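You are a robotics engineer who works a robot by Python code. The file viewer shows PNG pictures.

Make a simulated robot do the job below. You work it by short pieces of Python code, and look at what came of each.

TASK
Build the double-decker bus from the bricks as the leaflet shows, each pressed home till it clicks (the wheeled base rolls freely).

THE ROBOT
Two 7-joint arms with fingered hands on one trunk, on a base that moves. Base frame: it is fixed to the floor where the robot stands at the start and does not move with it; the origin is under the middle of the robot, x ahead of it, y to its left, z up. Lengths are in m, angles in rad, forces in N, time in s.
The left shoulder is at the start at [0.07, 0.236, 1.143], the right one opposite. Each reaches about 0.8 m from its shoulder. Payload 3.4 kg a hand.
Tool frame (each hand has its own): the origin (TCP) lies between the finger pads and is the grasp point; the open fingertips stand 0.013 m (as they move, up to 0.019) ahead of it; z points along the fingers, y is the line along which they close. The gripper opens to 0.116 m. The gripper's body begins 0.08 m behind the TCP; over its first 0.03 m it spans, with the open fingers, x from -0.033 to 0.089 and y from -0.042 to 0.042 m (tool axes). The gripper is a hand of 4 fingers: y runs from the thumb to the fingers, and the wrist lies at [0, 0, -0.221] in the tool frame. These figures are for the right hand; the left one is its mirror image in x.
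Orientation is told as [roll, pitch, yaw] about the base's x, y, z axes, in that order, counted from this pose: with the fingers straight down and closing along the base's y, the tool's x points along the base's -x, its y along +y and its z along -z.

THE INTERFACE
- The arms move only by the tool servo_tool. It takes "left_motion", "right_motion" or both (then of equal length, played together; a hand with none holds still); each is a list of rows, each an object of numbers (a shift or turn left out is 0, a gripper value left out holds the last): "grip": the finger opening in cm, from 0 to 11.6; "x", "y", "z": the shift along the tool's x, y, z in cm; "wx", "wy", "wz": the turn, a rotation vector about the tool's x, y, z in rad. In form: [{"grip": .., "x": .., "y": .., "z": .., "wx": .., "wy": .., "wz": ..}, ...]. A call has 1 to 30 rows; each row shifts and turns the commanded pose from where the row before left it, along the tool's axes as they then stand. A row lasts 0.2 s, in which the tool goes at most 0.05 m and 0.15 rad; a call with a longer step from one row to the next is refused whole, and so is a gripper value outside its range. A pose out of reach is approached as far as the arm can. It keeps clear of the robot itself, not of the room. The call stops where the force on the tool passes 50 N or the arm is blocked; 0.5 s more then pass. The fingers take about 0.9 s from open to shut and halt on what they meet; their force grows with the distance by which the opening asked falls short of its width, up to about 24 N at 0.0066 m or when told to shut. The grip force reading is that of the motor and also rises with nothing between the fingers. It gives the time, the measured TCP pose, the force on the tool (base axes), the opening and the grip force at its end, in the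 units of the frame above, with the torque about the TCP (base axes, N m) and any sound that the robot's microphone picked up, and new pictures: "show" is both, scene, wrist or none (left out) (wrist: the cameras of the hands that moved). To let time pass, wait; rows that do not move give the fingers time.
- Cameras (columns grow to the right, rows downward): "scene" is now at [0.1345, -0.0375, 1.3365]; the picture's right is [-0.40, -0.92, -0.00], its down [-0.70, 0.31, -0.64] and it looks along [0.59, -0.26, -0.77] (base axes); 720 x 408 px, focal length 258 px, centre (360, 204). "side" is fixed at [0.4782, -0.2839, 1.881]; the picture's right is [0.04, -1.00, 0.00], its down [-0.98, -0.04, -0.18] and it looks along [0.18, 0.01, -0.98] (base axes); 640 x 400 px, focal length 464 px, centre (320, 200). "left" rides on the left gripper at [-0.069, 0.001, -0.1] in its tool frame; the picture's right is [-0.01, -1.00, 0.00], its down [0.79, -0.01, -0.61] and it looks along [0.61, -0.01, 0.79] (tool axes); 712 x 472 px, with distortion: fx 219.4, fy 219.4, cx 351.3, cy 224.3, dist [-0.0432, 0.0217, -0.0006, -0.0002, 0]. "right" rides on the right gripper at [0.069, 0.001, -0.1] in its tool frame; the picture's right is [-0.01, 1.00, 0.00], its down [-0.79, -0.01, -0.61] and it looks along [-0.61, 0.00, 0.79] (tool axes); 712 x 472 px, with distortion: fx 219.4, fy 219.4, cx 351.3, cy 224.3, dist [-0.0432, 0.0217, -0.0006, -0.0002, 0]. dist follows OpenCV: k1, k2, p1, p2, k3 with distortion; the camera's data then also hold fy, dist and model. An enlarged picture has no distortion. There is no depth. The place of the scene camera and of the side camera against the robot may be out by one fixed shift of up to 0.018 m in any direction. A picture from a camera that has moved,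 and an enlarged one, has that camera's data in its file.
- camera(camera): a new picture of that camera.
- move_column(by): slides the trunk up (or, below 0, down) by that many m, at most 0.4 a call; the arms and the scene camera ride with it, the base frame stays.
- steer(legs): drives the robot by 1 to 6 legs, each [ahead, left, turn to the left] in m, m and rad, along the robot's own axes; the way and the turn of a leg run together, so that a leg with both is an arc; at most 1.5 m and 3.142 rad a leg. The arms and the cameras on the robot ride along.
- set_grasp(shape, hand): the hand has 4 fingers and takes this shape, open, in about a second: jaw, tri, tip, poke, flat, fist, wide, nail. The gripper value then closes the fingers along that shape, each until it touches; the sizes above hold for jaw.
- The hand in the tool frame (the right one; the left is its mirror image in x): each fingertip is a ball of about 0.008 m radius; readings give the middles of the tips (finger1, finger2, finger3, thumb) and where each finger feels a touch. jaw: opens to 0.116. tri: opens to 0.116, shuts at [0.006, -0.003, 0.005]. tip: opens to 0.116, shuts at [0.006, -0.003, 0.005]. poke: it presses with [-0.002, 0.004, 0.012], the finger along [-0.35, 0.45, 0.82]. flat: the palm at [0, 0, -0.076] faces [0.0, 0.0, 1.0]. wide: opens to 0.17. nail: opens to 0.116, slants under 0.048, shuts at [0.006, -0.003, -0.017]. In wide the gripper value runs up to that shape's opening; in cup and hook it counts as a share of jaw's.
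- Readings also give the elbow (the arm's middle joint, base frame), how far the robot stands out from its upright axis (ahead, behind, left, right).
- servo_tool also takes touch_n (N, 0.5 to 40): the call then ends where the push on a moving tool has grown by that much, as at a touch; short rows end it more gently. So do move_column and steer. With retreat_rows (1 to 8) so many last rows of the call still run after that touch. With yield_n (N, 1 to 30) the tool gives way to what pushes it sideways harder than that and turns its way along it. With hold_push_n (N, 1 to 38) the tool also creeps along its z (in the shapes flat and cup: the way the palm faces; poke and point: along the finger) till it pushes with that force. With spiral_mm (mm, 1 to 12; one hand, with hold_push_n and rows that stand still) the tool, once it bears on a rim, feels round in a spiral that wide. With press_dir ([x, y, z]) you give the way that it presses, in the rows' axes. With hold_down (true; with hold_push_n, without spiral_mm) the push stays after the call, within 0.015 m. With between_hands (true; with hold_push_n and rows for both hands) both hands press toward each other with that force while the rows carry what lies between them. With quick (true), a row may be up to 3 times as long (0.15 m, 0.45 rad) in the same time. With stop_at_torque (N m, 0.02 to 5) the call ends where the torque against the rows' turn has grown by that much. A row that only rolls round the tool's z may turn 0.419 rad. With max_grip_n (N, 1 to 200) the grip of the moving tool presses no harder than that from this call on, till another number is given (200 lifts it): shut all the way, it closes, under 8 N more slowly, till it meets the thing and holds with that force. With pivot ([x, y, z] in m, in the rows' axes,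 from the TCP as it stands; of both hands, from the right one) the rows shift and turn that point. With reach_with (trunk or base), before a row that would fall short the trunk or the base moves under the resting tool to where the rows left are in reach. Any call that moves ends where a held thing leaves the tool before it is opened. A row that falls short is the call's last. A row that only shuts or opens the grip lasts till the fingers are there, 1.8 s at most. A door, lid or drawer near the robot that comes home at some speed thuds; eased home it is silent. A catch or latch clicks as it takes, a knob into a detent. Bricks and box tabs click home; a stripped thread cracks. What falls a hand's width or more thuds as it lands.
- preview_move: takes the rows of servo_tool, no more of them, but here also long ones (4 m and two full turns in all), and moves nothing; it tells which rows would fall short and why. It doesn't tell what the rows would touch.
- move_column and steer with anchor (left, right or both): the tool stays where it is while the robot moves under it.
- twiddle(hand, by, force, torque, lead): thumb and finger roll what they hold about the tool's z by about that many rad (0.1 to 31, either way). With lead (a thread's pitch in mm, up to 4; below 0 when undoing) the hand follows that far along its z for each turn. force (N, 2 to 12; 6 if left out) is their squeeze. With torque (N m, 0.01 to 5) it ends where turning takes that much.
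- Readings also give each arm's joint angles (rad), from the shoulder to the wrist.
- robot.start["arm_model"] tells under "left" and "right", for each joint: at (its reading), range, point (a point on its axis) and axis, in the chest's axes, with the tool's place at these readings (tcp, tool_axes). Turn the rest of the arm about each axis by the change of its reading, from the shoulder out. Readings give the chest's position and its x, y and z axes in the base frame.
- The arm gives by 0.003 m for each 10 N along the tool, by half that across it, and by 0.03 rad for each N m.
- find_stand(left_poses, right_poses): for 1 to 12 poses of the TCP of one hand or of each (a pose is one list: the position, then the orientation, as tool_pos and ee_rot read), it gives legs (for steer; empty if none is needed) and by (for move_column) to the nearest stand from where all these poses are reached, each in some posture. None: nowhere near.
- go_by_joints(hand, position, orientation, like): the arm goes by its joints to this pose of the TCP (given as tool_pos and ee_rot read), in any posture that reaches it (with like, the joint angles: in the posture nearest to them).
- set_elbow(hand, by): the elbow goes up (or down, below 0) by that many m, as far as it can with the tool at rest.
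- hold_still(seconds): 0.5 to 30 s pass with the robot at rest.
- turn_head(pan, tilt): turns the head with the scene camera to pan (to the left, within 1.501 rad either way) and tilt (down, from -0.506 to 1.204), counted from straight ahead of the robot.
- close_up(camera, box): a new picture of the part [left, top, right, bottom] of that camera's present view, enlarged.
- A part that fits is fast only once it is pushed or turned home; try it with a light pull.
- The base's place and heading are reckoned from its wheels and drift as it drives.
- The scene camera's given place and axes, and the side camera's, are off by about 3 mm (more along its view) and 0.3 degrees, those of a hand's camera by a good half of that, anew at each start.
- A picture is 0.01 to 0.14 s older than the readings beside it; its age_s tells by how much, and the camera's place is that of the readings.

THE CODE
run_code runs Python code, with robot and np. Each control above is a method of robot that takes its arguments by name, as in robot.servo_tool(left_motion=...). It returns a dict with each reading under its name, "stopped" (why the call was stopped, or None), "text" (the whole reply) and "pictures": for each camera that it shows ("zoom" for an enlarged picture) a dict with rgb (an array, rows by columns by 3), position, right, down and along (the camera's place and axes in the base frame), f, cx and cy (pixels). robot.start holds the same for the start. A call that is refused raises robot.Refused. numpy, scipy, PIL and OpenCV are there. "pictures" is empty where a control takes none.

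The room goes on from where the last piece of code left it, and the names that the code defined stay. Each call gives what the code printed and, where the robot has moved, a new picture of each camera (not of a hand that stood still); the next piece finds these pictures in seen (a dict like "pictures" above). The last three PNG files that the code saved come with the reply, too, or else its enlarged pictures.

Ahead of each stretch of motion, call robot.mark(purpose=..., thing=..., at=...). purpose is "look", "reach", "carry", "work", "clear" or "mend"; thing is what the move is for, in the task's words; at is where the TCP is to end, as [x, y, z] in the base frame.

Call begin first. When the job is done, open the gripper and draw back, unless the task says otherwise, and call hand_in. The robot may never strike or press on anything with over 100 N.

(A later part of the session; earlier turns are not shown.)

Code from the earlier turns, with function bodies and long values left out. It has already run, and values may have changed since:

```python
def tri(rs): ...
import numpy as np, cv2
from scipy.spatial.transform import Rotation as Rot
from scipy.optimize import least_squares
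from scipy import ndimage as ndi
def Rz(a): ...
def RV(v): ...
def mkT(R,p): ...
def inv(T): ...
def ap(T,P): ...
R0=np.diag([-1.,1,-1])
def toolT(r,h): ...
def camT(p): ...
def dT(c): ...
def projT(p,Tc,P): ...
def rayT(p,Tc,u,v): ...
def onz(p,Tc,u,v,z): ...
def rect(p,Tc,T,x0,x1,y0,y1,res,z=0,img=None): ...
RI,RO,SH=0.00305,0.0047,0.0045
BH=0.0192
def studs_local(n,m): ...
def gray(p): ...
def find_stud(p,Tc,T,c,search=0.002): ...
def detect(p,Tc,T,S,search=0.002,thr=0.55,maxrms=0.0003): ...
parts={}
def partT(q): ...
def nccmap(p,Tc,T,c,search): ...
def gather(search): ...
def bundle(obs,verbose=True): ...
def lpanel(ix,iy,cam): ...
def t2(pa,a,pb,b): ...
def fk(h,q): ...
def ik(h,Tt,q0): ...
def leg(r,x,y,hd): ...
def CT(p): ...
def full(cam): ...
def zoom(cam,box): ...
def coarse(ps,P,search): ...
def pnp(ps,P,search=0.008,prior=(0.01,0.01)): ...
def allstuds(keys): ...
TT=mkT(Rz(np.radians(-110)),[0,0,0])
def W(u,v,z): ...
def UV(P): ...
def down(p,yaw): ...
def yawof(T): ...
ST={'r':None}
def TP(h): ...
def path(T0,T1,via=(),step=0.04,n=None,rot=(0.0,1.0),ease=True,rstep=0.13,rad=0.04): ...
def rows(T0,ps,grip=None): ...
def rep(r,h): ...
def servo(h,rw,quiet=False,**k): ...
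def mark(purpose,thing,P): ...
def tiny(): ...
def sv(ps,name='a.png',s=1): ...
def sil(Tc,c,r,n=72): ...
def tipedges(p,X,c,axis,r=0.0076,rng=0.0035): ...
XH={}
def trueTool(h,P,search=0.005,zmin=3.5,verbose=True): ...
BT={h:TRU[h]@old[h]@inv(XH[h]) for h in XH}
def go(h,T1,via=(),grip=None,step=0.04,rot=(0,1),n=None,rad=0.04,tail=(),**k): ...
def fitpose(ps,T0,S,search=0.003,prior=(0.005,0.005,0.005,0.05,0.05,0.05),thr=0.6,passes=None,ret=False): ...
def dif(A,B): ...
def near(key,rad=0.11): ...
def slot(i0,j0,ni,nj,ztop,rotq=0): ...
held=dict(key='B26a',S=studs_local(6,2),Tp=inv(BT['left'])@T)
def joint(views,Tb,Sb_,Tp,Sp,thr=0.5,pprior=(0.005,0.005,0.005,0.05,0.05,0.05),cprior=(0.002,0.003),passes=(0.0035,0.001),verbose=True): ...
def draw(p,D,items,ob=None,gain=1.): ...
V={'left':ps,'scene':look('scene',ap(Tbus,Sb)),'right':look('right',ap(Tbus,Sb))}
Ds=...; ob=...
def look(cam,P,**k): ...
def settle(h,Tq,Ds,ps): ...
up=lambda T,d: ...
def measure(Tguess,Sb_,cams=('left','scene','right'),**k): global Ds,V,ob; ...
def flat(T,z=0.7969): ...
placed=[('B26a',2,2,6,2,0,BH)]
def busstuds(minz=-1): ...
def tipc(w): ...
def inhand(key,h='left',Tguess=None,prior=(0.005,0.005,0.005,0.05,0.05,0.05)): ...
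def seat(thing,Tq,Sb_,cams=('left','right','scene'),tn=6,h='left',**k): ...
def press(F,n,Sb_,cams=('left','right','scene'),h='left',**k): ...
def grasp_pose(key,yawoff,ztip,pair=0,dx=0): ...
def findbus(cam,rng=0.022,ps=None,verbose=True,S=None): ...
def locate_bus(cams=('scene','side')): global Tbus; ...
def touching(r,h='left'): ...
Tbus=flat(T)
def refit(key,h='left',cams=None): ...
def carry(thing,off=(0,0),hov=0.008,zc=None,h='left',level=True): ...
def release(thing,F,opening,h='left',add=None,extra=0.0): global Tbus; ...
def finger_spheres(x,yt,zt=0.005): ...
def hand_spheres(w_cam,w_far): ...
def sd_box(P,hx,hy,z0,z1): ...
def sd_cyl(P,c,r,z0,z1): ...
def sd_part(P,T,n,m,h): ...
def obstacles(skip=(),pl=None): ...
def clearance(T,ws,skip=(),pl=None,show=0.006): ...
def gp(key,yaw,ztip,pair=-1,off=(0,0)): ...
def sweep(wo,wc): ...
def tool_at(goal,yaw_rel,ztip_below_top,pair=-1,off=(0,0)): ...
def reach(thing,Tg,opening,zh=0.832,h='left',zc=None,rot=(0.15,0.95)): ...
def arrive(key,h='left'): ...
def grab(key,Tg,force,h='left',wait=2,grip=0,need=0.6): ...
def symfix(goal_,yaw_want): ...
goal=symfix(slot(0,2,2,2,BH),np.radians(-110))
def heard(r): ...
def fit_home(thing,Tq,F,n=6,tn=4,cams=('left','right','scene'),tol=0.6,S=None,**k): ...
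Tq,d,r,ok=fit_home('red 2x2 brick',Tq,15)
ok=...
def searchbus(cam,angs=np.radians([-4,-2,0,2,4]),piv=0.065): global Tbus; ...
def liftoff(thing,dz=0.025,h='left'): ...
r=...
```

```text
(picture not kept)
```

```python
def toolfor(Tpart,Tcur_part,h='left',dead=0.007):
    """tool pose that brings the held part's underside to Tpart's; small tilts are left to the pads"""
    hh=parts[held['key']]['h']+SH
    rv=Rot.from_matrix(Tpart[:3,:3].T@Tcur_part[:3,:3]).as_rotvec(); t=np.r_[rv[:2],0]; n=np.linalg.norm(t)
    keep=t*min(1,dead/max(n,1e-9))
    Tp=Tpart@mkT(np.eye(3),[0,0,-hh])@mkT(RV(keep),[0,0,0])@mkT(np.eye(3),[0,0,hh])
    return Tp@inv(held['Tp'])
def seat(thing,Tq,Sb_,cams=('left','right','scene'),tn=6,h='left',**k):
    settle(h,Tq,Ds,V[h])
    Tseat=toolfor(Tbus@goal,Tq); z0=(inv(Tbus@goal)@Tq)[2,3]
    z1=min(0.0065,z0+0.0005)
    pp=path(BT[h],up(Tseat,z1),n=2 if z0>0.009 else 1)+[up(Tseat,d) for d in np.arange(z1-0.0012,-0.0041,-0.0015)]
    mark('work',thing,Tseat[:3,3])
    r=servo(h,rows(BT[h],pp),touch_n=tn,quiet=True); print('touch' if r['stopped'] else 'no touch',r[h+'_ft_force'],r[h+'_moment'],heard(r))
    Tq=measure(up(Tbus@goal,0.003),Sb_,cams=cams,**k)
    return Tq,dif(Tbus@goal,Tq),r
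def carry(thing,off=(0,0),hov=0.006,zc=None,h='left'):
    Tpart=Tbus@mkT(np.eye(3),[off[0],off[1],SH+hov])@goal
    Th=Tpart@inv(held['Tp']); print('tilt',dif(down(Th[:3,3],yawof(Th)),Th)[3:])
    Rl=Rz(yawof(Th))@R0; Th=mkT(Rl,Tpart[:3,3]-Rl@held['Tp'][:3,3])
    top=max([0]+[p[6] for p in placed])+Tbus[2,3]
    drop=held['Tp'][2,3]+parts[held['key']]['h']+SH
    p0=BT[h][:3,3]; zc=zc or max(0.865,Th[2,3]+0.04,top+max(drop,0.014)+0.03)
    mark('carry',thing,Th[:3,3]-[0,0,SH+hov])
    r=go(h,Th,via=[[p0[0],p0[1],max(0.875,min(zc,p0[2]+0.1))],[Th[0,3],Th[1,3],zc]],step=0.045,rot=(0.15,0.9),rad=0.03)
    return Tpart
Tg=gp('Q2',parts['Q2']['a']+np.pi/2,0.013)
r=grab('Q2',Tg,22,wait=3)
goal=symfix(slot(0,2,2,2,2*BH),np.radians(-110))
if r['left_grasp_force']>8:
    Tpart=carry('second red 2x2 brick'); print(ST['r']['left_fingertips'])
    Tq=measure(Tpart,busstuds())
    Tq,d,r,ok=fit_home('second red 2x2 brick',Tq,15,n=5); print(ok)
    sv([V['scene'][0],V['right'][0]])
```

```text
left t=112.5 uvz [-0.3756  0.6001  0.7843] rp [-0.007  0.001] yaw -21.17 F [-1.3, -1.7, 3.8] M [-0.04, -0.04, -0.03] w 0.0138 g 7.9 | left joints allow a turn about the tool's z of: [1.222, -4.538]
left t=113.6 uvz [-0.3757  0.6008  0.783 ] rp [-0.007  0.003] yaw -21.17 F [0.7, 0.0, -0.7] M [-0.02, 0.01, -0.03] w 0.0103 g 22.5 | left_touch: [[-0.0189, 0.0187, 0.0048], -, -, [-0.0198, -0.0122, 0.0026]] ; left joints allow a turn about the tool's z of: [1.222, -4.538]
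[[-0.0185, 0.0199, 0.0041], [0.0195, -0.0034, 0.0014], [0.0181, -0.0093, 0.0058], [-0.0191, -0.0143, 0.003]]
inhand 4 0.06 [-3.57  0.55  0.63 -0.2  -1.54 -0.1 ]
in tool [-0.0195  0.0036 -0.0063]
tilt [-1.54 -0.2  -0.  ]
left t=118.3 uvz [0.2099 0.5795 0.8405] rp [-0.002 -0.003] yaw -104.94 F [-0.5, 0.3, 0.3] M [-0.01, 0.0, 0.0] w 0.01 g 22.3 | left_touch: [[-0.0197, 0.0193, 0.0049], -, -, [-0.0189, -0.0121, 0.0038]] ; left joints allow a turn about the tool's z of: [1.571, -4.538]
[[-0.0191, 0.021, 0.0052], [0.0194, -0.0058, -0.0001], [0.0181, -0.0093, 0.0058], [-0.0191, -0.0143, 0.003]]
 left/b n=13 e=0.24 left/p n=4 e=0.07 scene/b n=33 e=0.07 scene/p n=1 e=0.16 right/b n=37 e=0.11 right/p n=2 e=0.07  sd [0.06 0.08 0.11 0.38 0.41 0.18]
rel [ 1.74 -0.48 12.44  0.17 -1.91  0.02]
touch [0.0, 0.3, 0.3] [-0.05, 0.02, 0.01] []
 left/b n=12 e=0.27 left/p n=4 e=0.09 right/b n=36 e=0.14 right/p n=4 e=0.07 scene/b n=32 e=0.08 scene/p n=1 e=0.11  sd [0.05 0.07 0.09 0.32 0.35 0.16]
rel [-1.02  0.22  4.01  0.1  -0.66 -0.01]
touch [1.2, -0.7, 1.8] [-0.02, 0.0, 0.03] []
 left/b n=12 e=0.29 left/p n=4 e=0.14 right/b n=36 e=0.14 right/p n=4 e=0.09 scene/b n=32 e=0.08  sd [0.05 0.08 0.1  0.32 0.36 0.17]
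rel [ 0.01 -0.07  3.02  0.06  0.02 -0.  ]
left t=122.7 uvz [0.2109 0.5822 0.8262] rp [ 0.032 -0.006] yaw -105.11 F [-1.1, -0.4, 10.9] M [-0.18, 0.01, -0.01] w 0.0105 g 21.5 | left_touch: [[-0.0199, 0.0198, 0.0055], -, -, [-0.0194, -0.0124, 0.0031]] ; left joints allow a turn about the tool's z of: [1.571, -4.712] ; heard: click
[[-0.0191, 0.021, 0.0052], [0.0194, -0.0058, -0.0001], [0.0181, -0.0093, 0.0058], [-0.0191, -0.0143, 0.003]]
 left/b n=13 e=0.29 left/p n=4 e=0.09 right/b n=36 e=0.16 right/p n=4 e=0.05 scene/b n=33 e=0.08  sd [0.05 0.08 0.1  0.31 0.35 0.16]
rel [-0.04 -0.02 -0.05 -0.14 -0.11  0.  ]
{'scene': array([ 0.36, -0.09,  0.24,  0.02,  0.04, -0.06])}
True
at 123 s; pictures: scene, left, side, a.png
```

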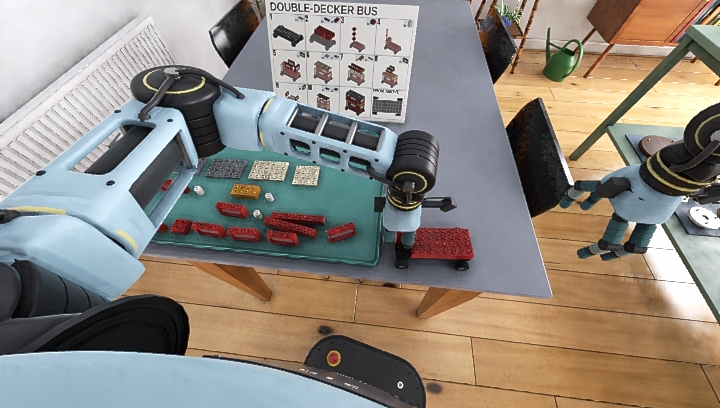

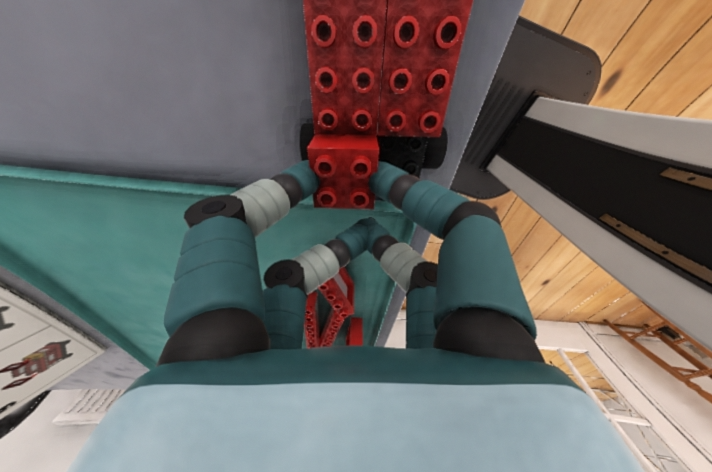

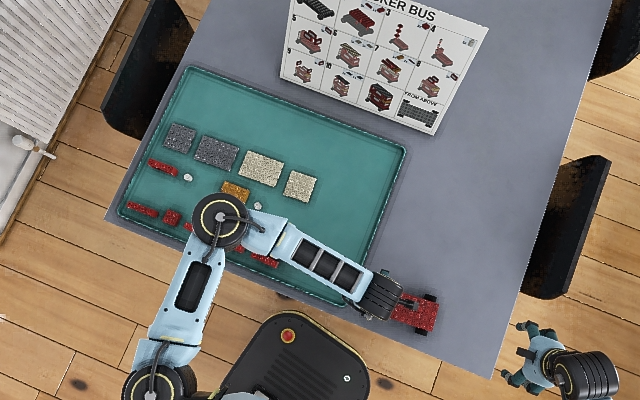

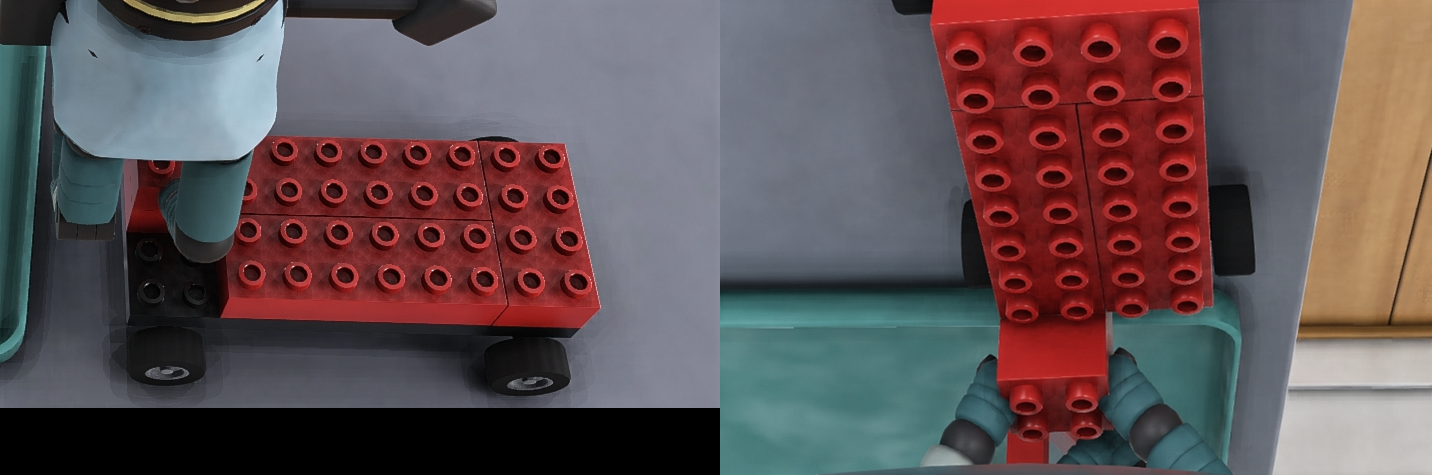

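```python
ok=release('second red 2x2 brick',r['left_ft_force'][2],5.2,add=('Q2',0,2,2,2,BH,2*BH))
T,n,e,ps=findbus('scene')
if ok and abs(dif(Tbus,T)).max()<4:
    Tg=gp('Q3',parts['Q3']['a']+np.pi,0.0135,off=(-0.005,-0.001))
    print(clearance(Tg,sweep(0.039,0.02),skip=['Q3']))
    # turn through the far side (-105 -> -20 -> +70)
    def reach(thing,Tg,opening,zh=0.832,h='left',zc=None,rot=(0.15,0.95)):
        T1=Tg.copy(); T1[2,3]=zh; p0=BT[h][:3,3]
        top=max([0]+[p[6] for p in placed])+Tbus[2,3]
        zc=zc or max(0.87,p0[2]+0.05,top+0.045)
        mark('reach',thing,Tg[:3,3])
        ps=ypath(BT[h],T1,[[p0[0],p0[1],zc],[T1[0,3],T1[1,3],max(zh+0.025,0.86)]],step=0.045,rot=rot,rad=0.03)
        gi=max(4,len(ps)//3)
        r=servo(h,rows(BT[h],ps,{gi:opening})); BT[h]=T1; return r
    def unwrap(y): return (y+np.radians(160))%(2*np.pi)-np.radians(160)   # yaw range -160..200
    def ypath(T0,T1,via,step=0.045,rot=(0,1),rad=0.03):
        y0,y1=unwrap(yawof(T0)),unwrap(yawof(T1)); dy=y1-y0
        T1b=mkT(Rz(-dy)@T1[:3,:3],T1[:3,3]); n=1
        while True:
            ps=path(T0,T1b,via,step=step,n=n,rad=rad,rot=rot); n=len(ps)
            w=np.ones(n)
            if n>=4: w[0]=0.5; w[-1]=0.3; w[-2]=0.65
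            f=np.clip((np.cumsum(w)/w.sum()-rot[0])/(rot[1]-rot[0]),0,1)
            if np.max(np.diff(np.r_[0,f]))*abs(dy)<=0.142: break
            n+=1
        return [mkT(Rz(dy*fi)@T[:3,:3],T[:3,3]) for fi,T in zip(f,ps)]
    r=reach('third red 2x2 brick',Tg,3.9,rot=(0.08,0.98)); arrive('Q3'); print(r['left_fingertips'])
tiny()
```

```text
left t=124.0 uvz [0.21   0.5825 0.8257] rp [0.028 0.001] yaw -104.94 F [-0.1, -0.2, 0.1] M [0.02, -0.01, -0.01] w 0.0526 g 0.0 | left joints allow a turn about the tool's z of: [1.571, -4.712]
[[-0.0186, 0.0362, 0.0052], [0.0184, 0.0322, 0.0044], [0.0192, -0.0339, 0.005], [-0.0199, -0.0347, 0.0047]]
free
bus scene 30 0.04 peak 20.4/19.2 [0.2961 0.5754 0.7969] [ 0.29  0.13  0.    0.02  0.01 -0.09]
{'f2-W4': 1.6, 'f1-rimN': 1.9, 'f2-rimN': 2.1, 'f3-W4': 2.7}
left t=130.5 uvz [-0.268   0.5639  0.8325] rp [-0.003  0.004] yaw 70.33 F [-0.1, 0.1, -0.5] M [0.04, -0.01, -0.03] w 0.0389 g 0.0 | left joints allow a turn about the tool's z of: [3.316, -2.618]
left pnp [-0.0014 -0.0006  0.0008 -0.0005  0.0017  0.0012] 10 0.083
arrive [ 4.57 -0.54 -0.71  0.14  0.14 -0.05]
refit Q3 4 0.06 [-0.02  0.   -0.    0.    0.   -0.04]
bus scene 38 0.05 peak 25.4/21.3 [0.296  0.5753 0.797 ] [ 0.21  0.07  0.07  0.03  0.01 -0.08]
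bus side 37 0.05 peak 22.0/18.4 [0.2961 0.5752 0.797 ] [ 0.25 -0.05  0.06 -0.02  0.05 -0.09]
[[-0.0186, 0.0272, 0.0047], [0.0197, 0.0266, 0.0034], [0.0192, -0.0283, 0.0049], [-0.0182, -0.0277, 0.0052]]
at 131 s; pictures: scene, left, side, t.png
```

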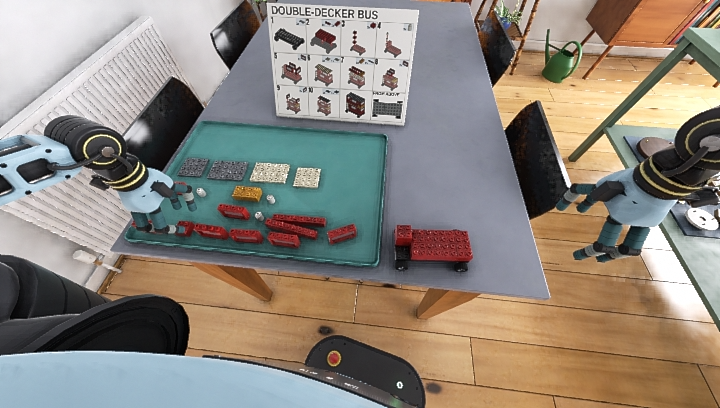

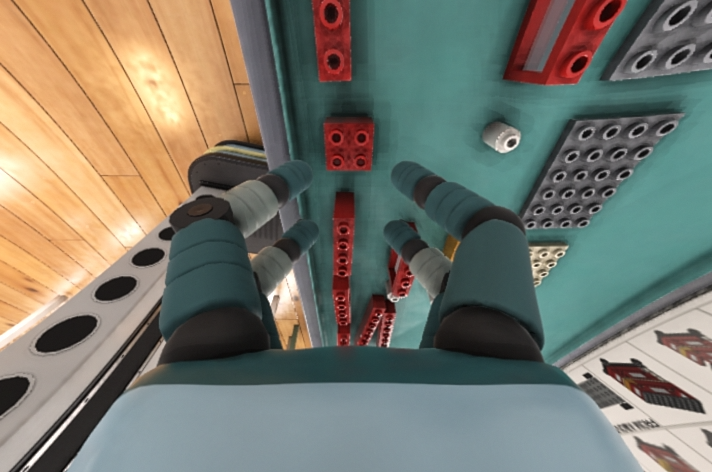

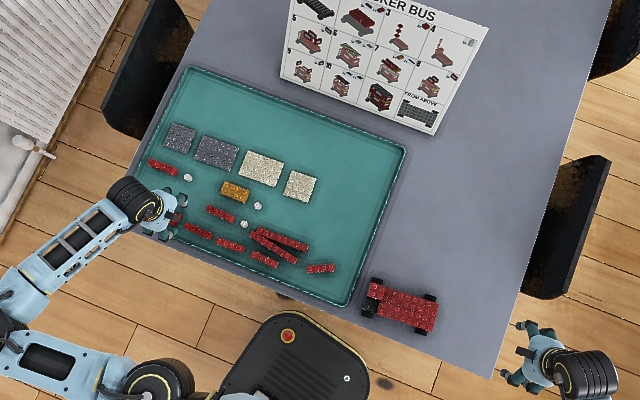

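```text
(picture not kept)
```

```python
def descend(key,Tg,h='left',tol=0.0012):
    mid=Tg[:3,3]+[0,0,min(0.034,(BT[h][2,3]-Tg[2,3])*0.75)]
    r=go(h,Tg,via=[mid],step=0.018,rad=0.008,rot=(0,0.4))
    q=parts[key]; P=near(key,0.09); T=trueTool(h,P,search=0.004,verbose=False); print('down',dif(Tg,T)); BT[h]=T
    return dif(Tg,T)
def close(key,force,wait=3,grip=0,need=0.6,h='left',pre=None):
    rw=rows(BT[h],[pre]) if pre is not None else []
    if pre is not None: BT[h]=pre
    r=servo(h,rw+[dict(grip=grip)]+[{}]*wait,max_grip_n=force)
    for k in range(3):
        if r[h+'_grasp_force']>=need*min(force,24) or r['stopped']: break
        r=servo(h,[{},{}])
    print(r[h+'_fingertips']); inhand(key); print('in tool',held['Tp'][:3,3]); return r
Tg=gp('Q3',parts['Q3']['a']+np.pi,0.0135,off=(-0.006,-0.001))
d=descend('Q3',Tg); print(clearance(BT['left'],sweep(0.039,0.02),skip=['Q3']))
r=close('Q3',22,wait=4,pre=Tg if d[0]>1.2 else None)
goal=symfix(slot(0,2,2,2,3*BH),np.radians(-15))
if r['left_grasp_force']>8:
    Tpart=carry('third red 2x2 brick'); print(ST['r']['left_fingertips'])
    Tq=measure(Tpart,busstuds())
    sv([V['scene'][0],V['right'][0]])
```

```text
left t=131.9 uvz [-0.2738  0.5621  0.7837] rp [ 0.005 -0.002] yaw 70.33 F [-0.5, -0.4, 0.1] M [-0.04, 0.0, -0.02] w 0.0389 g 0.1 | left joints allow a turn about the tool's z of: [3.316, -2.618]
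down [-1.    0.79 -0.89 -0.49 -0.14 -0.1 ]
{'f1-rimN': 1.7, 'f2-rimN': 1.9, 'f2-W4': 3.6, 'f3-W4': 4.7}
left t=134.1 uvz [-0.2731  0.5618  0.7844] rp [ 0.005 -0.004] yaw 70.33 F [0.4, 0.1, 3.5] M [0.06, -0.07, 0.01] w 0.0145 g 15.2 | left joints allow a turn about the tool's z of: [3.316, -2.618]
[[-0.0189, 0.0231, 0.0048], [0.0192, 0.0067, 0.0058], [0.0191, -0.0058, 0.0037], [-0.0182, -0.0185, 0.005]]
inhand 4 0.07 [-0.06 -2.48 -1.25 -0.07 -0.62  0.07]
in tool [-0.0121  0.0027 -0.003 ]
tilt [-0.43 -0.76 -0.  ]
left t=138.9 uvz [0.2323 0.5735 0.8611] rp [ 0.001 -0.005] yaw -15.27 F [0.6, 0.6, -0.7] M [-0.02, 0.01, 0.0] w 0.0131 g 21.2 | left_touch: [[-0.0195, 0.0175, 0.0036], -, -, [-0.0189, -0.0132, 0.0028]] ; left joints allow a turn about the tool's z of: [3.142, -2.793]
[[-0.0186, 0.0202, 0.0043], [0.0192, 0.0034, 0.0031], [0.0187, -0.0017, 0.0029], [-0.0193, -0.0147, 0.0027]]
 left/b n=23 e=0.17 left/p n=4 e=0.26 scene/b n=30 e=0.08 scene/p n=2 e=0.17 right/b n=36 e=0.14  sd [0.09 0.05 0.17 0.4  0.38 0.16]
rel [ 1.21 -0.83 11.    0.97  0.38 -0.19]
at 139 s; pictures: scene, left, side, a.png
```

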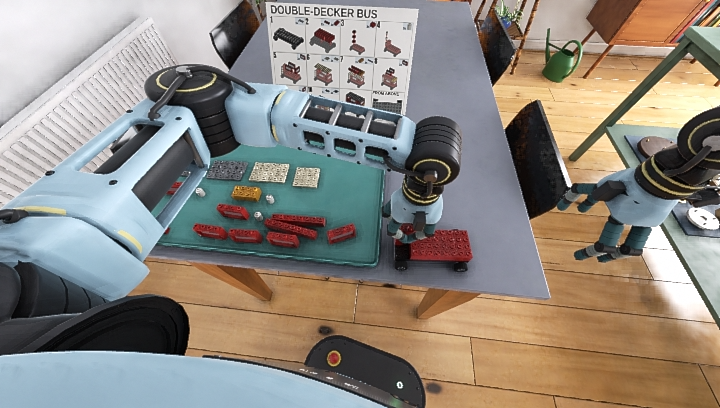

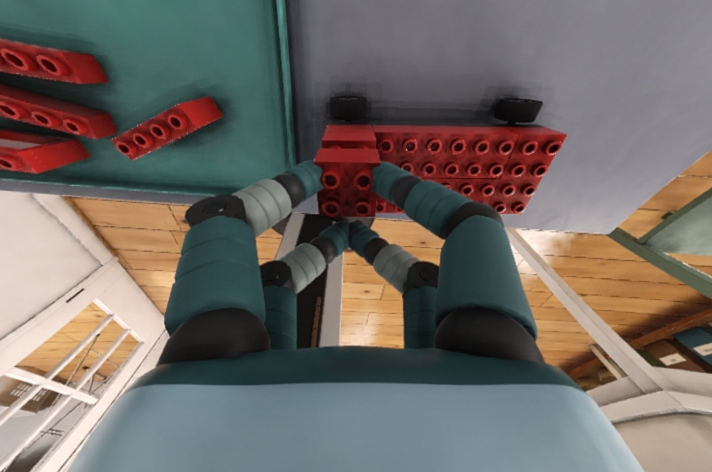

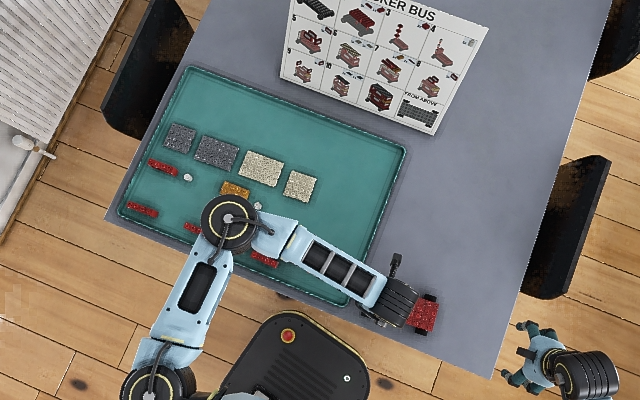

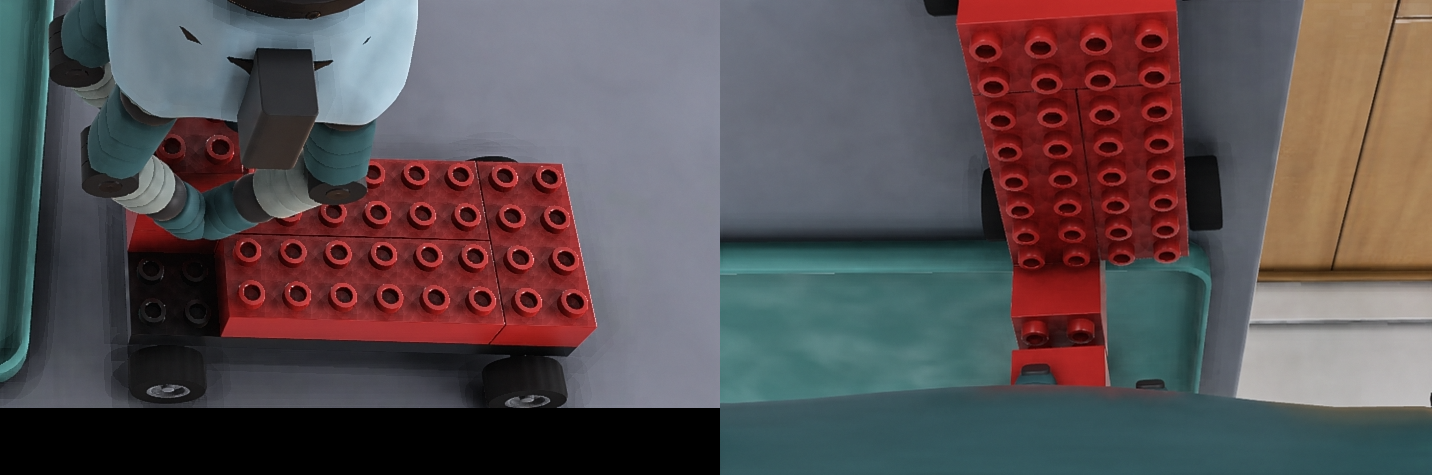

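```python
BIAS=np.array([0,-0.0009,0])
def seat(thing,Tq,Sb_,cams=('left','right','scene'),tn=6,h='left',**k):
    settle(h,Tq,Ds,V[h])
    Tseat=toolfor(Tbus@goal,Tq); z0=(inv(Tbus@goal)@Tq)[2,3]
    if z0>0.008: Tseat=mkT(np.eye(3),TT[:3,:3]@BIAS)@Tseat
    z1=min(0.0065,z0+0.0005)
    pp=path(BT[h],up(Tseat,z1),n=2 if z0>0.009 else 1)+[up(Tseat,d) for d in np.arange(z1-0.0012,-0.0041,-0.0015)]
    mark('work',thing,Tseat[:3,3])
    r=servo(h,rows(BT[h],pp),touch_n=tn,quiet=True); print('touch' if r['stopped'] else 'no touch',r[h+'_ft_force'],r[h+'_moment'],heard(r))
    Tq=measure(up(Tbus@goal,0.003),Sb_,cams=cams,**k)
    return Tq,dif(Tbus@goal,Tq),r
def measure(Tguess,Sb_,cams=('left','scene','right'),**k):
    global V,Ds,ob
    P=np.concatenate([ap(Tbus,Sb_),ap(Tguess,held['S'])])
    V={c:look(c,P) for c in cams}
    Tq,Ds,ob=joint(V,Tbus,Sb_,Tguess,held['S'],**k)
    Tg_=Tbus@goal; Rb=mkT(Tbus[:3,:3],Tg_[:3,3]); Rq=mkT(Tq[:3,:3]@goal[:3,:3].T,Tq[:3,3])
    print('rel(bus axes)',dif(Rb,Rq))
    return Tq
Tq,d,r,ok=fit_home('third red 2x2 brick',Tq,18,n=6); print(ok)
if ok: ok=release('third red 2x2 brick',r['left_ft_force'][2],5.2,add=('Q3',0,2,2,2,2*BH,3*BH))
tiny()
```

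```text
touch [0.2, 0.9, 0.7] [-0.02, 0.0, -0.02] []
 left/b n=22 e=0.18 left/p n=4 e=0.34 right/b n=36 e=0.14 scene/b n=28 e=0.08 scene/p n=2 e=0.17  sd [0.09 0.05 0.17 0.42 0.38 0.18]
rel(bus axes) [-0.73 -1.48  4.17  0.54 -0.45 -0.15]
touch [1.2, -0.4, 1.2] [0.02, -0.04, 0.0] []
 left/b n=22 e=0.17 left/p n=4 e=0.21 right/b n=36 e=0.14 scene/b n=29 e=0.08 scene/p n=2 e=0.27  sd [0.09 0.04 0.16 0.41 0.39 0.17]
rel(bus axes) [-0.24  0.15  3.19 -0.76 -0.45  0.14]
left t=144.0 uvz [0.2343 0.5751 0.8477] rp [ 0.012 -0.005] yaw -14.70 F [0.7, 0.1, 16.0] M [-0.06, -0.32, -0.03] w 0.0138 g 22.2 | left_touch: [[-0.0189, 0.018, 0.0038], -, -, [-0.0183, -0.0136, 0.003]] ; left joints allow a turn about the tool's z of: [3.142, -2.793] ; heard: click
[[-0.0186, 0.0202, 0.0043], [0.0192, 0.0034, 0.0031], [0.0187, -0.0017, 0.0029], [-0.0193, -0.0147, 0.0027]]
 left/b n=22 e=0.17 left/p n=4 e=0.26 right/b n=36 e=0.16 scene/b n=29 e=0.08 scene/p n=2 e=0.10  sd [0.09 0.04 0.16 0.41 0.39 0.17]
rel(bus axes) [-0.06 -0.06  0.02 -0.1   0.01  0.1 ]
{'scene': array([ 0.47, -0.12,  0.22, -0.03,  0.05,  0.05])}
True
left t=146.0 uvz [0.2332 0.5759 0.847 ] rp [0.014 0.006] yaw -14.64 F [-0.5, -0.7, 0.1] M [0.03, -0.01, 0.0] w 0.0514 g 0.0 | left joints allow a turn about the tool's z of: [3.142, -2.793]
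[[-0.0186, 0.035, 0.0058], [0.019, 0.0346, 0.0054], [0.0185, -0.0325, 0.0055], [-0.0188, -0.0343, 0.0049]]
free
at 146 s; pictures: scene, left, side, t.png
```

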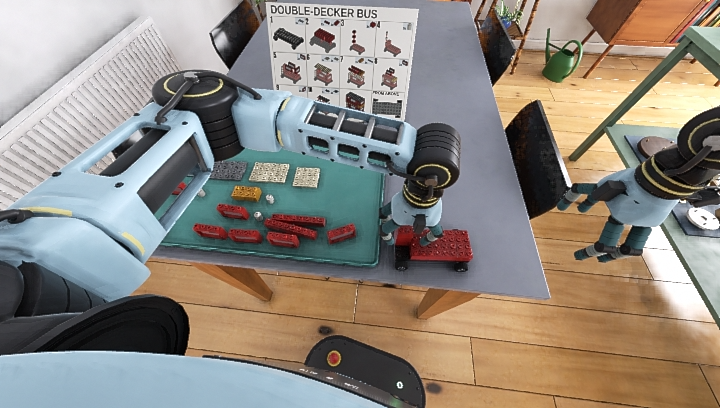

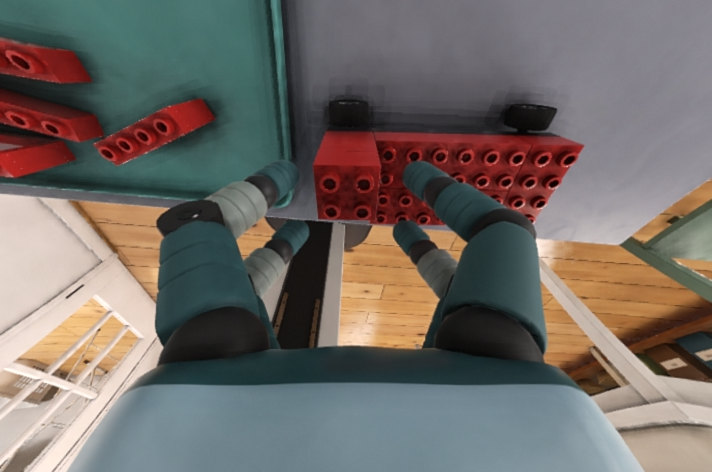

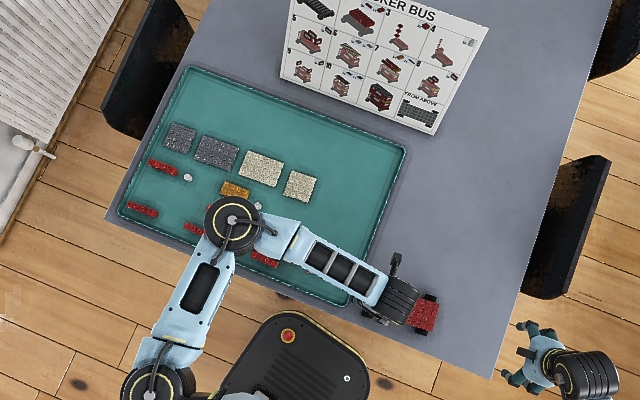

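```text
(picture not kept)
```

```python
BIAS=np.zeros(3)
T,n,e,ps=findbus('left'); 
for k in ('O1','O2','O3'):
    out=[]
    for yaw in range(-80,91,10):
        c=clearance(gp(k,np.radians(yaw),0.013),sweep(0.026,0.006),skip=[k],show=0.01)
        out.append((yaw,min(c.values()) if c else 10))
    print(k,out)
for ang in (40,44,48,52):
    print(ang,clearance(tool_at(slot(0,0,1,1,BH),np.radians(ang),0.0055,off=(0,-0.002)),sweep(0.026,0.006),show=0.005),clearance(tool_at(slot(0,0,1,1,BH),np.radians(ang),0.0055),sweep(0.026,0.006),show=0.005))
print(np.degrees(np.arctan2(Tbus[1,0],Tbus[0,0]))); tiny()
```

```text
bus left 25 0.13 peak 16.0/12.8 [0.2951 0.576  0.7971] [-0.89  0.78  0.21 -0.13 -0.02 -0.05]
O1 [(-80, -16.2), (-70, -15.7), (-60, -10.7), (-50, -3.0), (-40, -5.3), (-30, -10.3), (-20, -10.7), (-10, -10.7), (0, -5.2), (10, 0.4), (20, 5.5), (30, 10), (40, 10), (50, 10), (60, 10), (70, 10), (80, 10), (90, 10)]
O2 [(-80, -13.3), (-70, -8.3), (-60, -5.3), (-50, -1.8), (-40, 0.2), (-30, -2.3), (-20, -0.9), (-10, -3.8), (0, -6.4), (10, -3.9), (20, 2.1), (30, 0.7), (40, -2.7), (50, -0.0), (60, 4.3), (70, 9.4), (80, 10), (90, 10)]
O3 [(-80, -16.2), (-70, -15.6), (-60, -10.6), (-50, -9.2), (-40, -7.3), (-30, -10.0), (-20, -13.1), (-10, -12.3), (0, -7.3), (10, -11.1), (20, -14.2), (30, -14.2), (40, -14.2), (50, -14.2), (60, -13.4), (70, -14.2), (80, -13.1), (90, -13.7)]
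40 {'f1-@Q2': 0.2, 'f1-@Q3': 0.4, 'f1-@Q1': 1.2, 'f1-base': 2.2, 'th-base': 4.1} {'f1-@Q2': 0.5, 'f1-@Q3': 0.9, 'f1-@Q1': 1.1, 'f1-base': 2.8, 'th-base': 3.2}
44 {'f1-@Q2': 2.0, 'f1-@Q3': 2.1, 'f1-base': 2.2, 'f1-@Q1': 2.7, 'th-base': 3.5, 'th-@B26b': 3.7} {'f1-@Q2': 2.2, 'f1-@Q3': 2.6, 'f1-@Q1': 2.8, 'f1-base': 3.2, 'th-base': 3.2, 'th-@B26b': 3.6}
48 {'th-@B26b': 2.1, 'f1-base': 2.2, 'th-base': 3.0, 'f1-@Q2': 3.6, 'f1-@Q3': 3.8, 'f1-@Q1': 4.3} {'th-@B26b': 1.9, 'th-base': 3.0, 'f1-base': 3.2, 'f1-@Q2': 3.8, 'f1-@Q3': 4.4, 'f1-@Q1': 4.4}
52 {'th-@B26b': 0.4, 'f1-base': 2.2, 'th-base': 2.5} {'th-@B26b': 0.3, 'th-base': 2.6, 'f1-base': 3.2}
-105.09101338169451
at 146 s; pictures: t.png
```

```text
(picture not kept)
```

```python
for yaw in range(115,146,5):
    print(yaw,[ (oy,clearance(gp('O3',np.radians(yaw),0.014,off=(0,oy)),sweep(0.023,0.006),skip=['O3','O2'],show=0.002)) for oy in (-0.001,0.001)])
Tg=gp('O1',np.radians(30),0.0135)
r=reach('white round brick',Tg,2.6,rot=(0.15,0.9)); 
T=trueTool('left',near('O1',0.13)); print('arrive',dif(BT['left'],T)); BT['left']=T; refit('O1'); locate_bus(); print(r['left_fingertips'])
sv(look('left',allstuds(['O1'])))
```

```text
115 [(-0.001, {'f2-La': -4.5, 'f1-Lb': -0.8}), (0.001, {'f2-La': -5.7, 'f1-Lb': -2.3})]
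120 [(-0.001, {'f1-Lb': -1.8, 'f2-La': -1.3}), (0.001, {'f1-Lb': -3.3, 'f2-La': -2.4})]
125 [(-0.001, {'f1-Lb': -2.7, 'th-W2': 1.7}), (0.001, {'f1-Lb': -4.2, 'f2-La': 1.1, 'th-W2': 1.6})]
130 [(-0.001, {'f1-Lb': -3.3, 'th-W2': -0.7}), (0.001, {'f1-Lb': -4.8, 'th-W2': -0.8})]
135 [(-0.001, {'f1-Lb': -3.9, 'th-W2': -3.2}), (0.001, {'f1-Lb': -5.2, 'th-W2': -3.2})]
140 [(-0.001, {'th-W2': -5.7, 'f1-Lb': -4.2}), (0.001, {'f1-Lb': -5.5, 'th-W2': -5.4})]
145 [(-0.001, {'th-W2': -8.1, 'f1-Lb': -4.4, 'f3-Y24': -0.3}), (0.001, {'th-W2': -7.8, 'f1-Lb': -5.8, 'f3-Y24': 1.2})]
left t=150.2 uvz [-0.2745  0.6548  0.8321] rp [-0.001 -0.003] yaw 29.88 F [0.1, 0.3, 0.4] M [0.01, 0.0, -0.02] w 0.0251 g 0.1 | left joints allow a turn about the tool's z of: [2.443, -3.316]
left pnp [-0.0013 -0.0005  0.0005  0.0007  0.001   0.0004] 36 0.077
arrive [ 2.33 -1.71 -0.35  0.03 -0.1   0.01]
refit O1 1 0.0 [-0.02 -0.   -0.    0.    0.    0.  ]
bus scene 38 0.06 peak 24.8/20.9 [0.2965 0.5753 0.7971] [ 0.5  -0.07  0.15  0.01  0.03  0.06]
bus side 37 0.05 peak 22.2/18.5 [0.2966 0.5752 0.7969] [ 0.55 -0.17  0.   -0.01  0.03  0.04]
[[-0.0187, 0.0192, 0.0039], [0.019, 0.02, 0.004], [0.0189, -0.0207, 0.0044], [-0.0189, -0.0212, 0.0049]]
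at 150 s; pictures: scene, left, side, a.png
```

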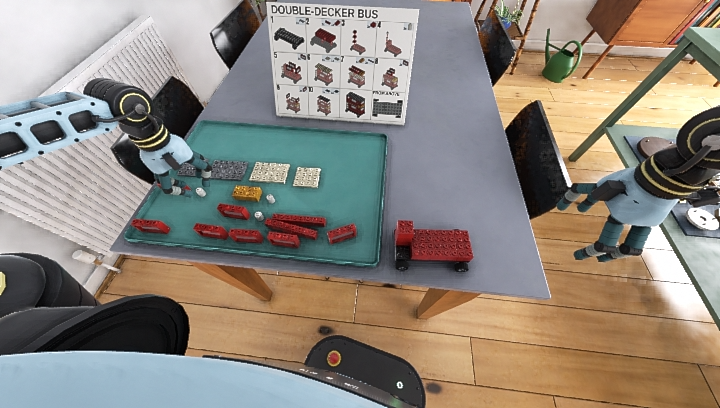

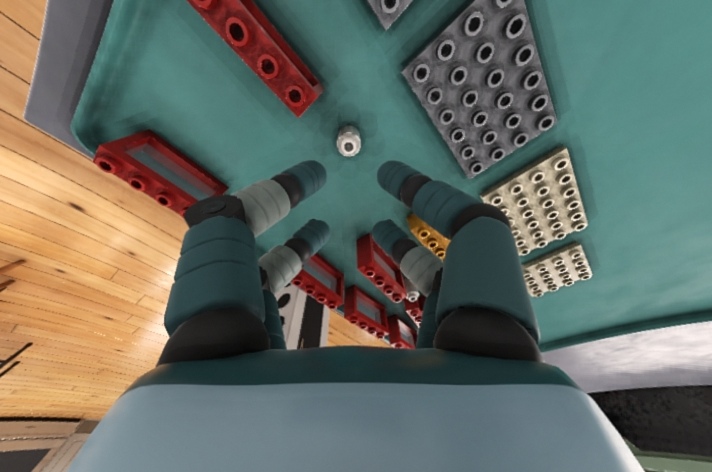

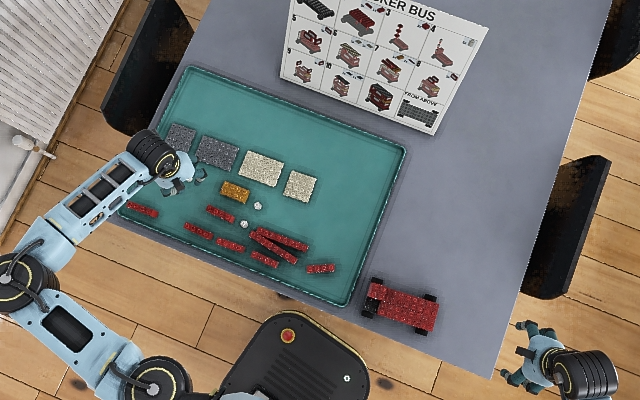

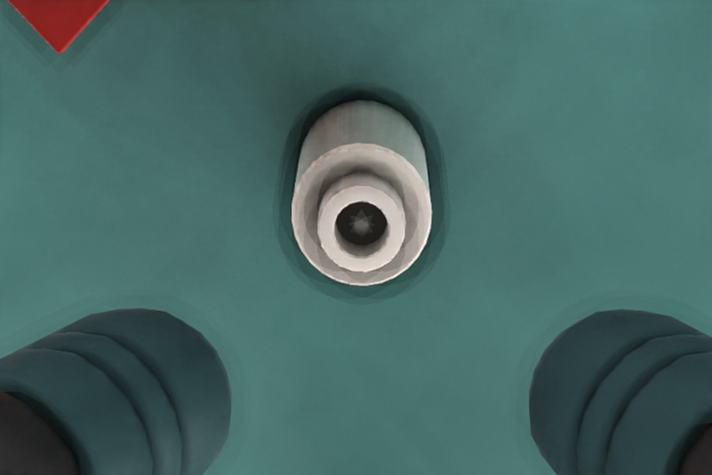

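```python
Tg=gp('O1',np.radians(30),0.0135)
d=descend('O1',Tg)
p=zoom('left',[291,130,411,210]); p['T']=BT['left']@XH['left']; im=p['rgb'].copy()
for sy in (-1,1):
    for q_ in projT(p,XH['left'],sil(XH['left'],np.array([-0.019,sy*0.0205,0.005]),0.008)[0]): cv2.circle(im,(int(round(q_[0])),int(round(q_[1]))),1,(255,255,0),-1)
T,n,e=fitpose([p],partT(parts['O1']),studs_local(1,1),prior=(.005,.005,.0001,.001,.001,.001)); print(n,ap(inv(BT['left']),T[:3,3]))
sv([im])
```

```text
left t=151.7 uvz [-0.2783  0.6555  0.7834] rp [-0.001 -0.003] yaw 29.88 F [-0.3, 0.5, 0.1] M [0.02, -0.02, 0.0] w 0.0251 g 0.0 | left joints allow a turn about the tool's z of: [2.443, -3.316]
down [ 0.61  0.83  0.41  0.09 -0.14 -0.  ]
1 [-0.0197 -0.0008 -0.0056]
at 152 s; pictures: scene, left, side, a.png
```

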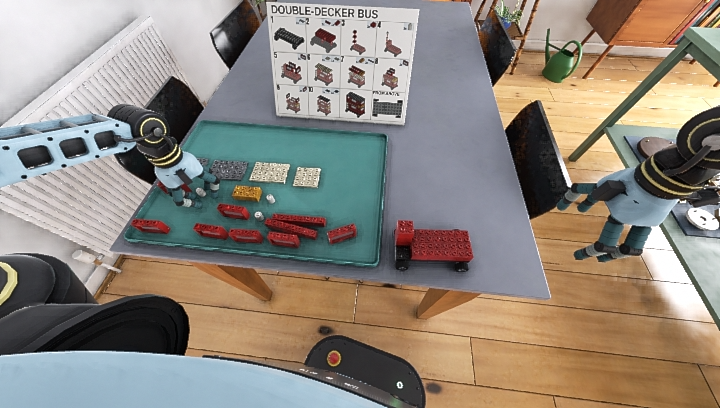

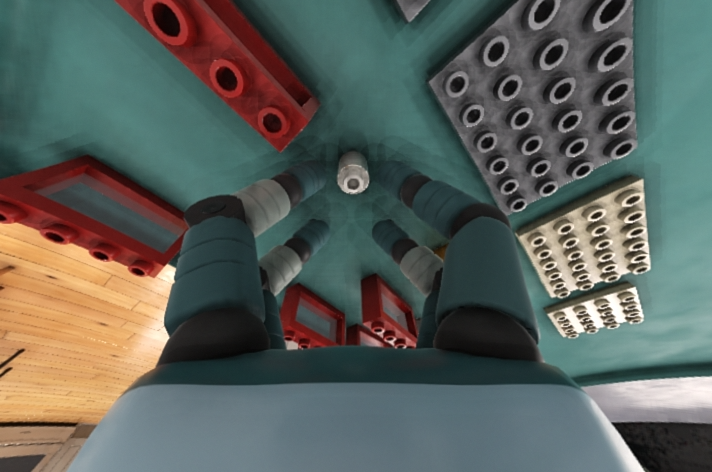

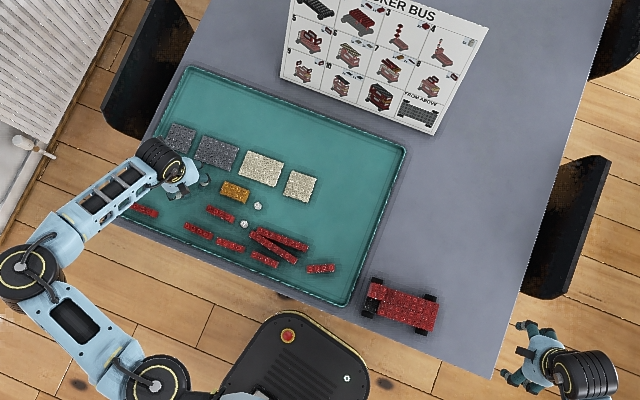

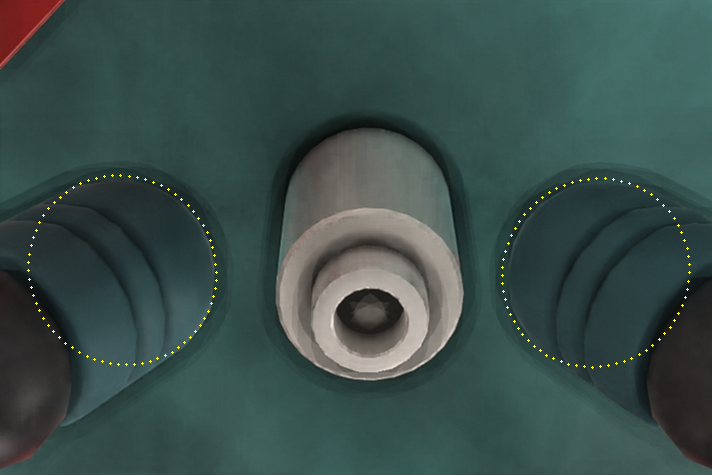

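```python
lib8=r'''
RC=0.0079
def cyl_points(T,Tc,h=BH):
    """model edge points and outward normals (local) of a round brick seen from Tc"""
    c=ap(inv(T),Tc[:3,3]); a0=np.arctan2(c[1],c[0]); P=[];N=[]
    def circ(r,z,angs):
        for a in angs: u=np.array([np.cos(a),np.sin(a),0]); P.append(u*r+[0,0,z]); N.append(u)
    circ(RC,-SH,a0+np.radians(np.r_[np.arange(-50,51,10),np.arange(120,241,10)]))
    circ(RC,-SH-h,a0+np.radians(np.arange(-60,61,6)))
    circ(RO,0,a0+np.radians(np.arange(60,301,15))); circ(0.0029,0,a0+np.radians(np.arange(0,360,20)))
    da=np.arccos(min(1,RC/np.hypot(c[0],c[1])))
    for z in np.linspace(-SH-h+0.001,-SH-0.001,10): circ(RC,z,[a0-da,a0+da])
    return np.array(P),np.array(N)
def fitcyl(views,T0,prior=(0.004,0.004,0.003,0.1,0.1),rngs=(0.0015,0.0007,0.0004),verbose=True):
    """views: list of (picture, camera pose)"""
    x=np.zeros(5); mk=lambda x: T0@dT(np.r_[x,0])
    for rng in rngs:
        T=mk(x); ob=[]
        for p,Tc in views:
            if 'w' not in p: a=p['rgb'].astype(float); p['w']=ndi.gaussian_filter(a.min(2)*0.7+a[...,0]*0.3,0.8)
            P,N=cyl_points(T,Tc); uv=projT(p,Tc,ap(T,P)); sc=p['f']/np.linalg.norm(T[:3,3]-Tc[:3,3])
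            tn=np.cross(N,[0,0,1.]); tn[-20:]=[0,0,1]
            t2=projT(p,Tc,ap(T,P+tn*1e-4))-uv; n2=np.stack([t2[:,1],-t2[:,0]],1); n2/=np.linalg.norm(n2,axis=1)[:,None]+1e-12
            ts=np.arange(-rng*sc,rng*sc+0.01,0.25); keep=[];obs=[];wt=[]
            for i in range(len(P)):
                q=uv[i]+ts[:,None]*n2[i]
                if q.min()<0 or q[:,0].max()>p['rgb'].shape[1]-1 or q[:,1].max()>p['rgb'].shape[0]-1 or len(ts)<5: continue
                g=np.abs(np.gradient(ndi.map_coordinates(p['w'],[q[:,1],q[:,0]],order=1)))*4; j=np.argmax(g)
                if 0<j<len(ts)-1 and g[j]>4: keep.append(i);obs.append(q[j]);wt.append(min(1,g[j]/12))
            if keep: ob.append((p,Tc,P[keep],n2[keep],np.array(obs),np.array(wt),sc))
        if not ob: return T0,0,9
        def res(x): return np.concatenate([((projT(p,Tc,ap(mk(x),P))-o)*n).sum(1)*w/max(1.0,sc*0.00012) for p,Tc,P,n,o,w,sc in ob])
        def f(x): e=res(x); return np.r_[np.sign(e)*np.sqrt(np.log1p(e*e)),x/np.array(prior)]
        s=least_squares(f,x,x_scale=0.001); x=s.x
    e=res(x)
    if verbose: print('cyl n',[len(o[2]) for o in ob],'e %.2f'%np.median(np.abs(e)),'sd',(np.sqrt(np.diag(np.linalg.inv(s.jac.T@s.jac)))*[1e3,1e3,1e3,57,57]).round(2))
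    return mk(x),len(e),np.median(np.abs(e))
def drawcyl(p,Tc,T):
    im=p['rgb'].copy()
    for q in projT(p,Tc,ap(T,cyl_points(T,Tc)[0])): cv2.circle(im,(int(round(q[0])),int(round(q[1]))),1,(255,255,0),-1)
    return im
def cyl_inhand(key,Tguess,h='left'):
    p0=full(h); p0['T']=BT[h]@XH[h]; ps=look(h,ap(Tguess,[[0,0,0],[0,0,-0.024]]),p0=p0,tiles=False); p=ps[0]; p['T']=p0['T']
    T,n,e=fitpose(ps,Tguess,studs_local(1,1),0.005,prior=(.005,.005,.0005,.001,.001,.001))
    T,n,e=fitcyl([(p,p['T'])],T)
    held.update(key=key,S=studs_local(1,1),Tp=inv(BT[h])@T); print('in tool',held['Tp'][:3,3],'axis',held['Tp'][:3,2])
    return drawcyl(p,p['T'],T)
'''
open('lib8.py','w').write(lib8); exec(lib8)
i0=cyl_inhand('O1',partT(parts['O1']))
r=servo('left',[dict(grip=0),{},{}],max_grip_n=8); print(r['left_fingertips'])
i1=cyl_inhand('O1',partT(parts['O1'])); sv([i0,i1])
```

```text
cyl n [100] e 0.21 sd [0.09 0.07 0.21 0.14 0.15]
in tool [-0.0189 -0.0008 -0.004 ] axis [-0.008  -0.0008 -1.    ]
left t=153.3 uvz [-0.2781  0.6554  0.7834] rp [-0.001 -0.003] yaw 29.88 F [-0.2, 0.5, 0.4] M [-0.01, -0.02, -0.02] w 0.0043 g 4.2 | left_touch: [[-0.0189, 0.0089, 0.0036], -, -, [-0.0189, -0.0055, 0.004]] ; left joints allow a turn about the tool's z of: [2.443, -3.316]
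[[-0.0188, 0.0119, 0.0043], [0.0193, 0.0061, 0.0039], [0.0193, -0.007, 0.0042], [-0.0194, -0.009, 0.0038]]
cyl n [85] e 0.19 sd [0.09 0.08 0.25 0.15 0.15]
in tool [-0.0213  0.0013 -0.0048] axis [-0.0145 -0.0069 -0.9999]
at 153 s; pictures: scene, left, side, a.png
```

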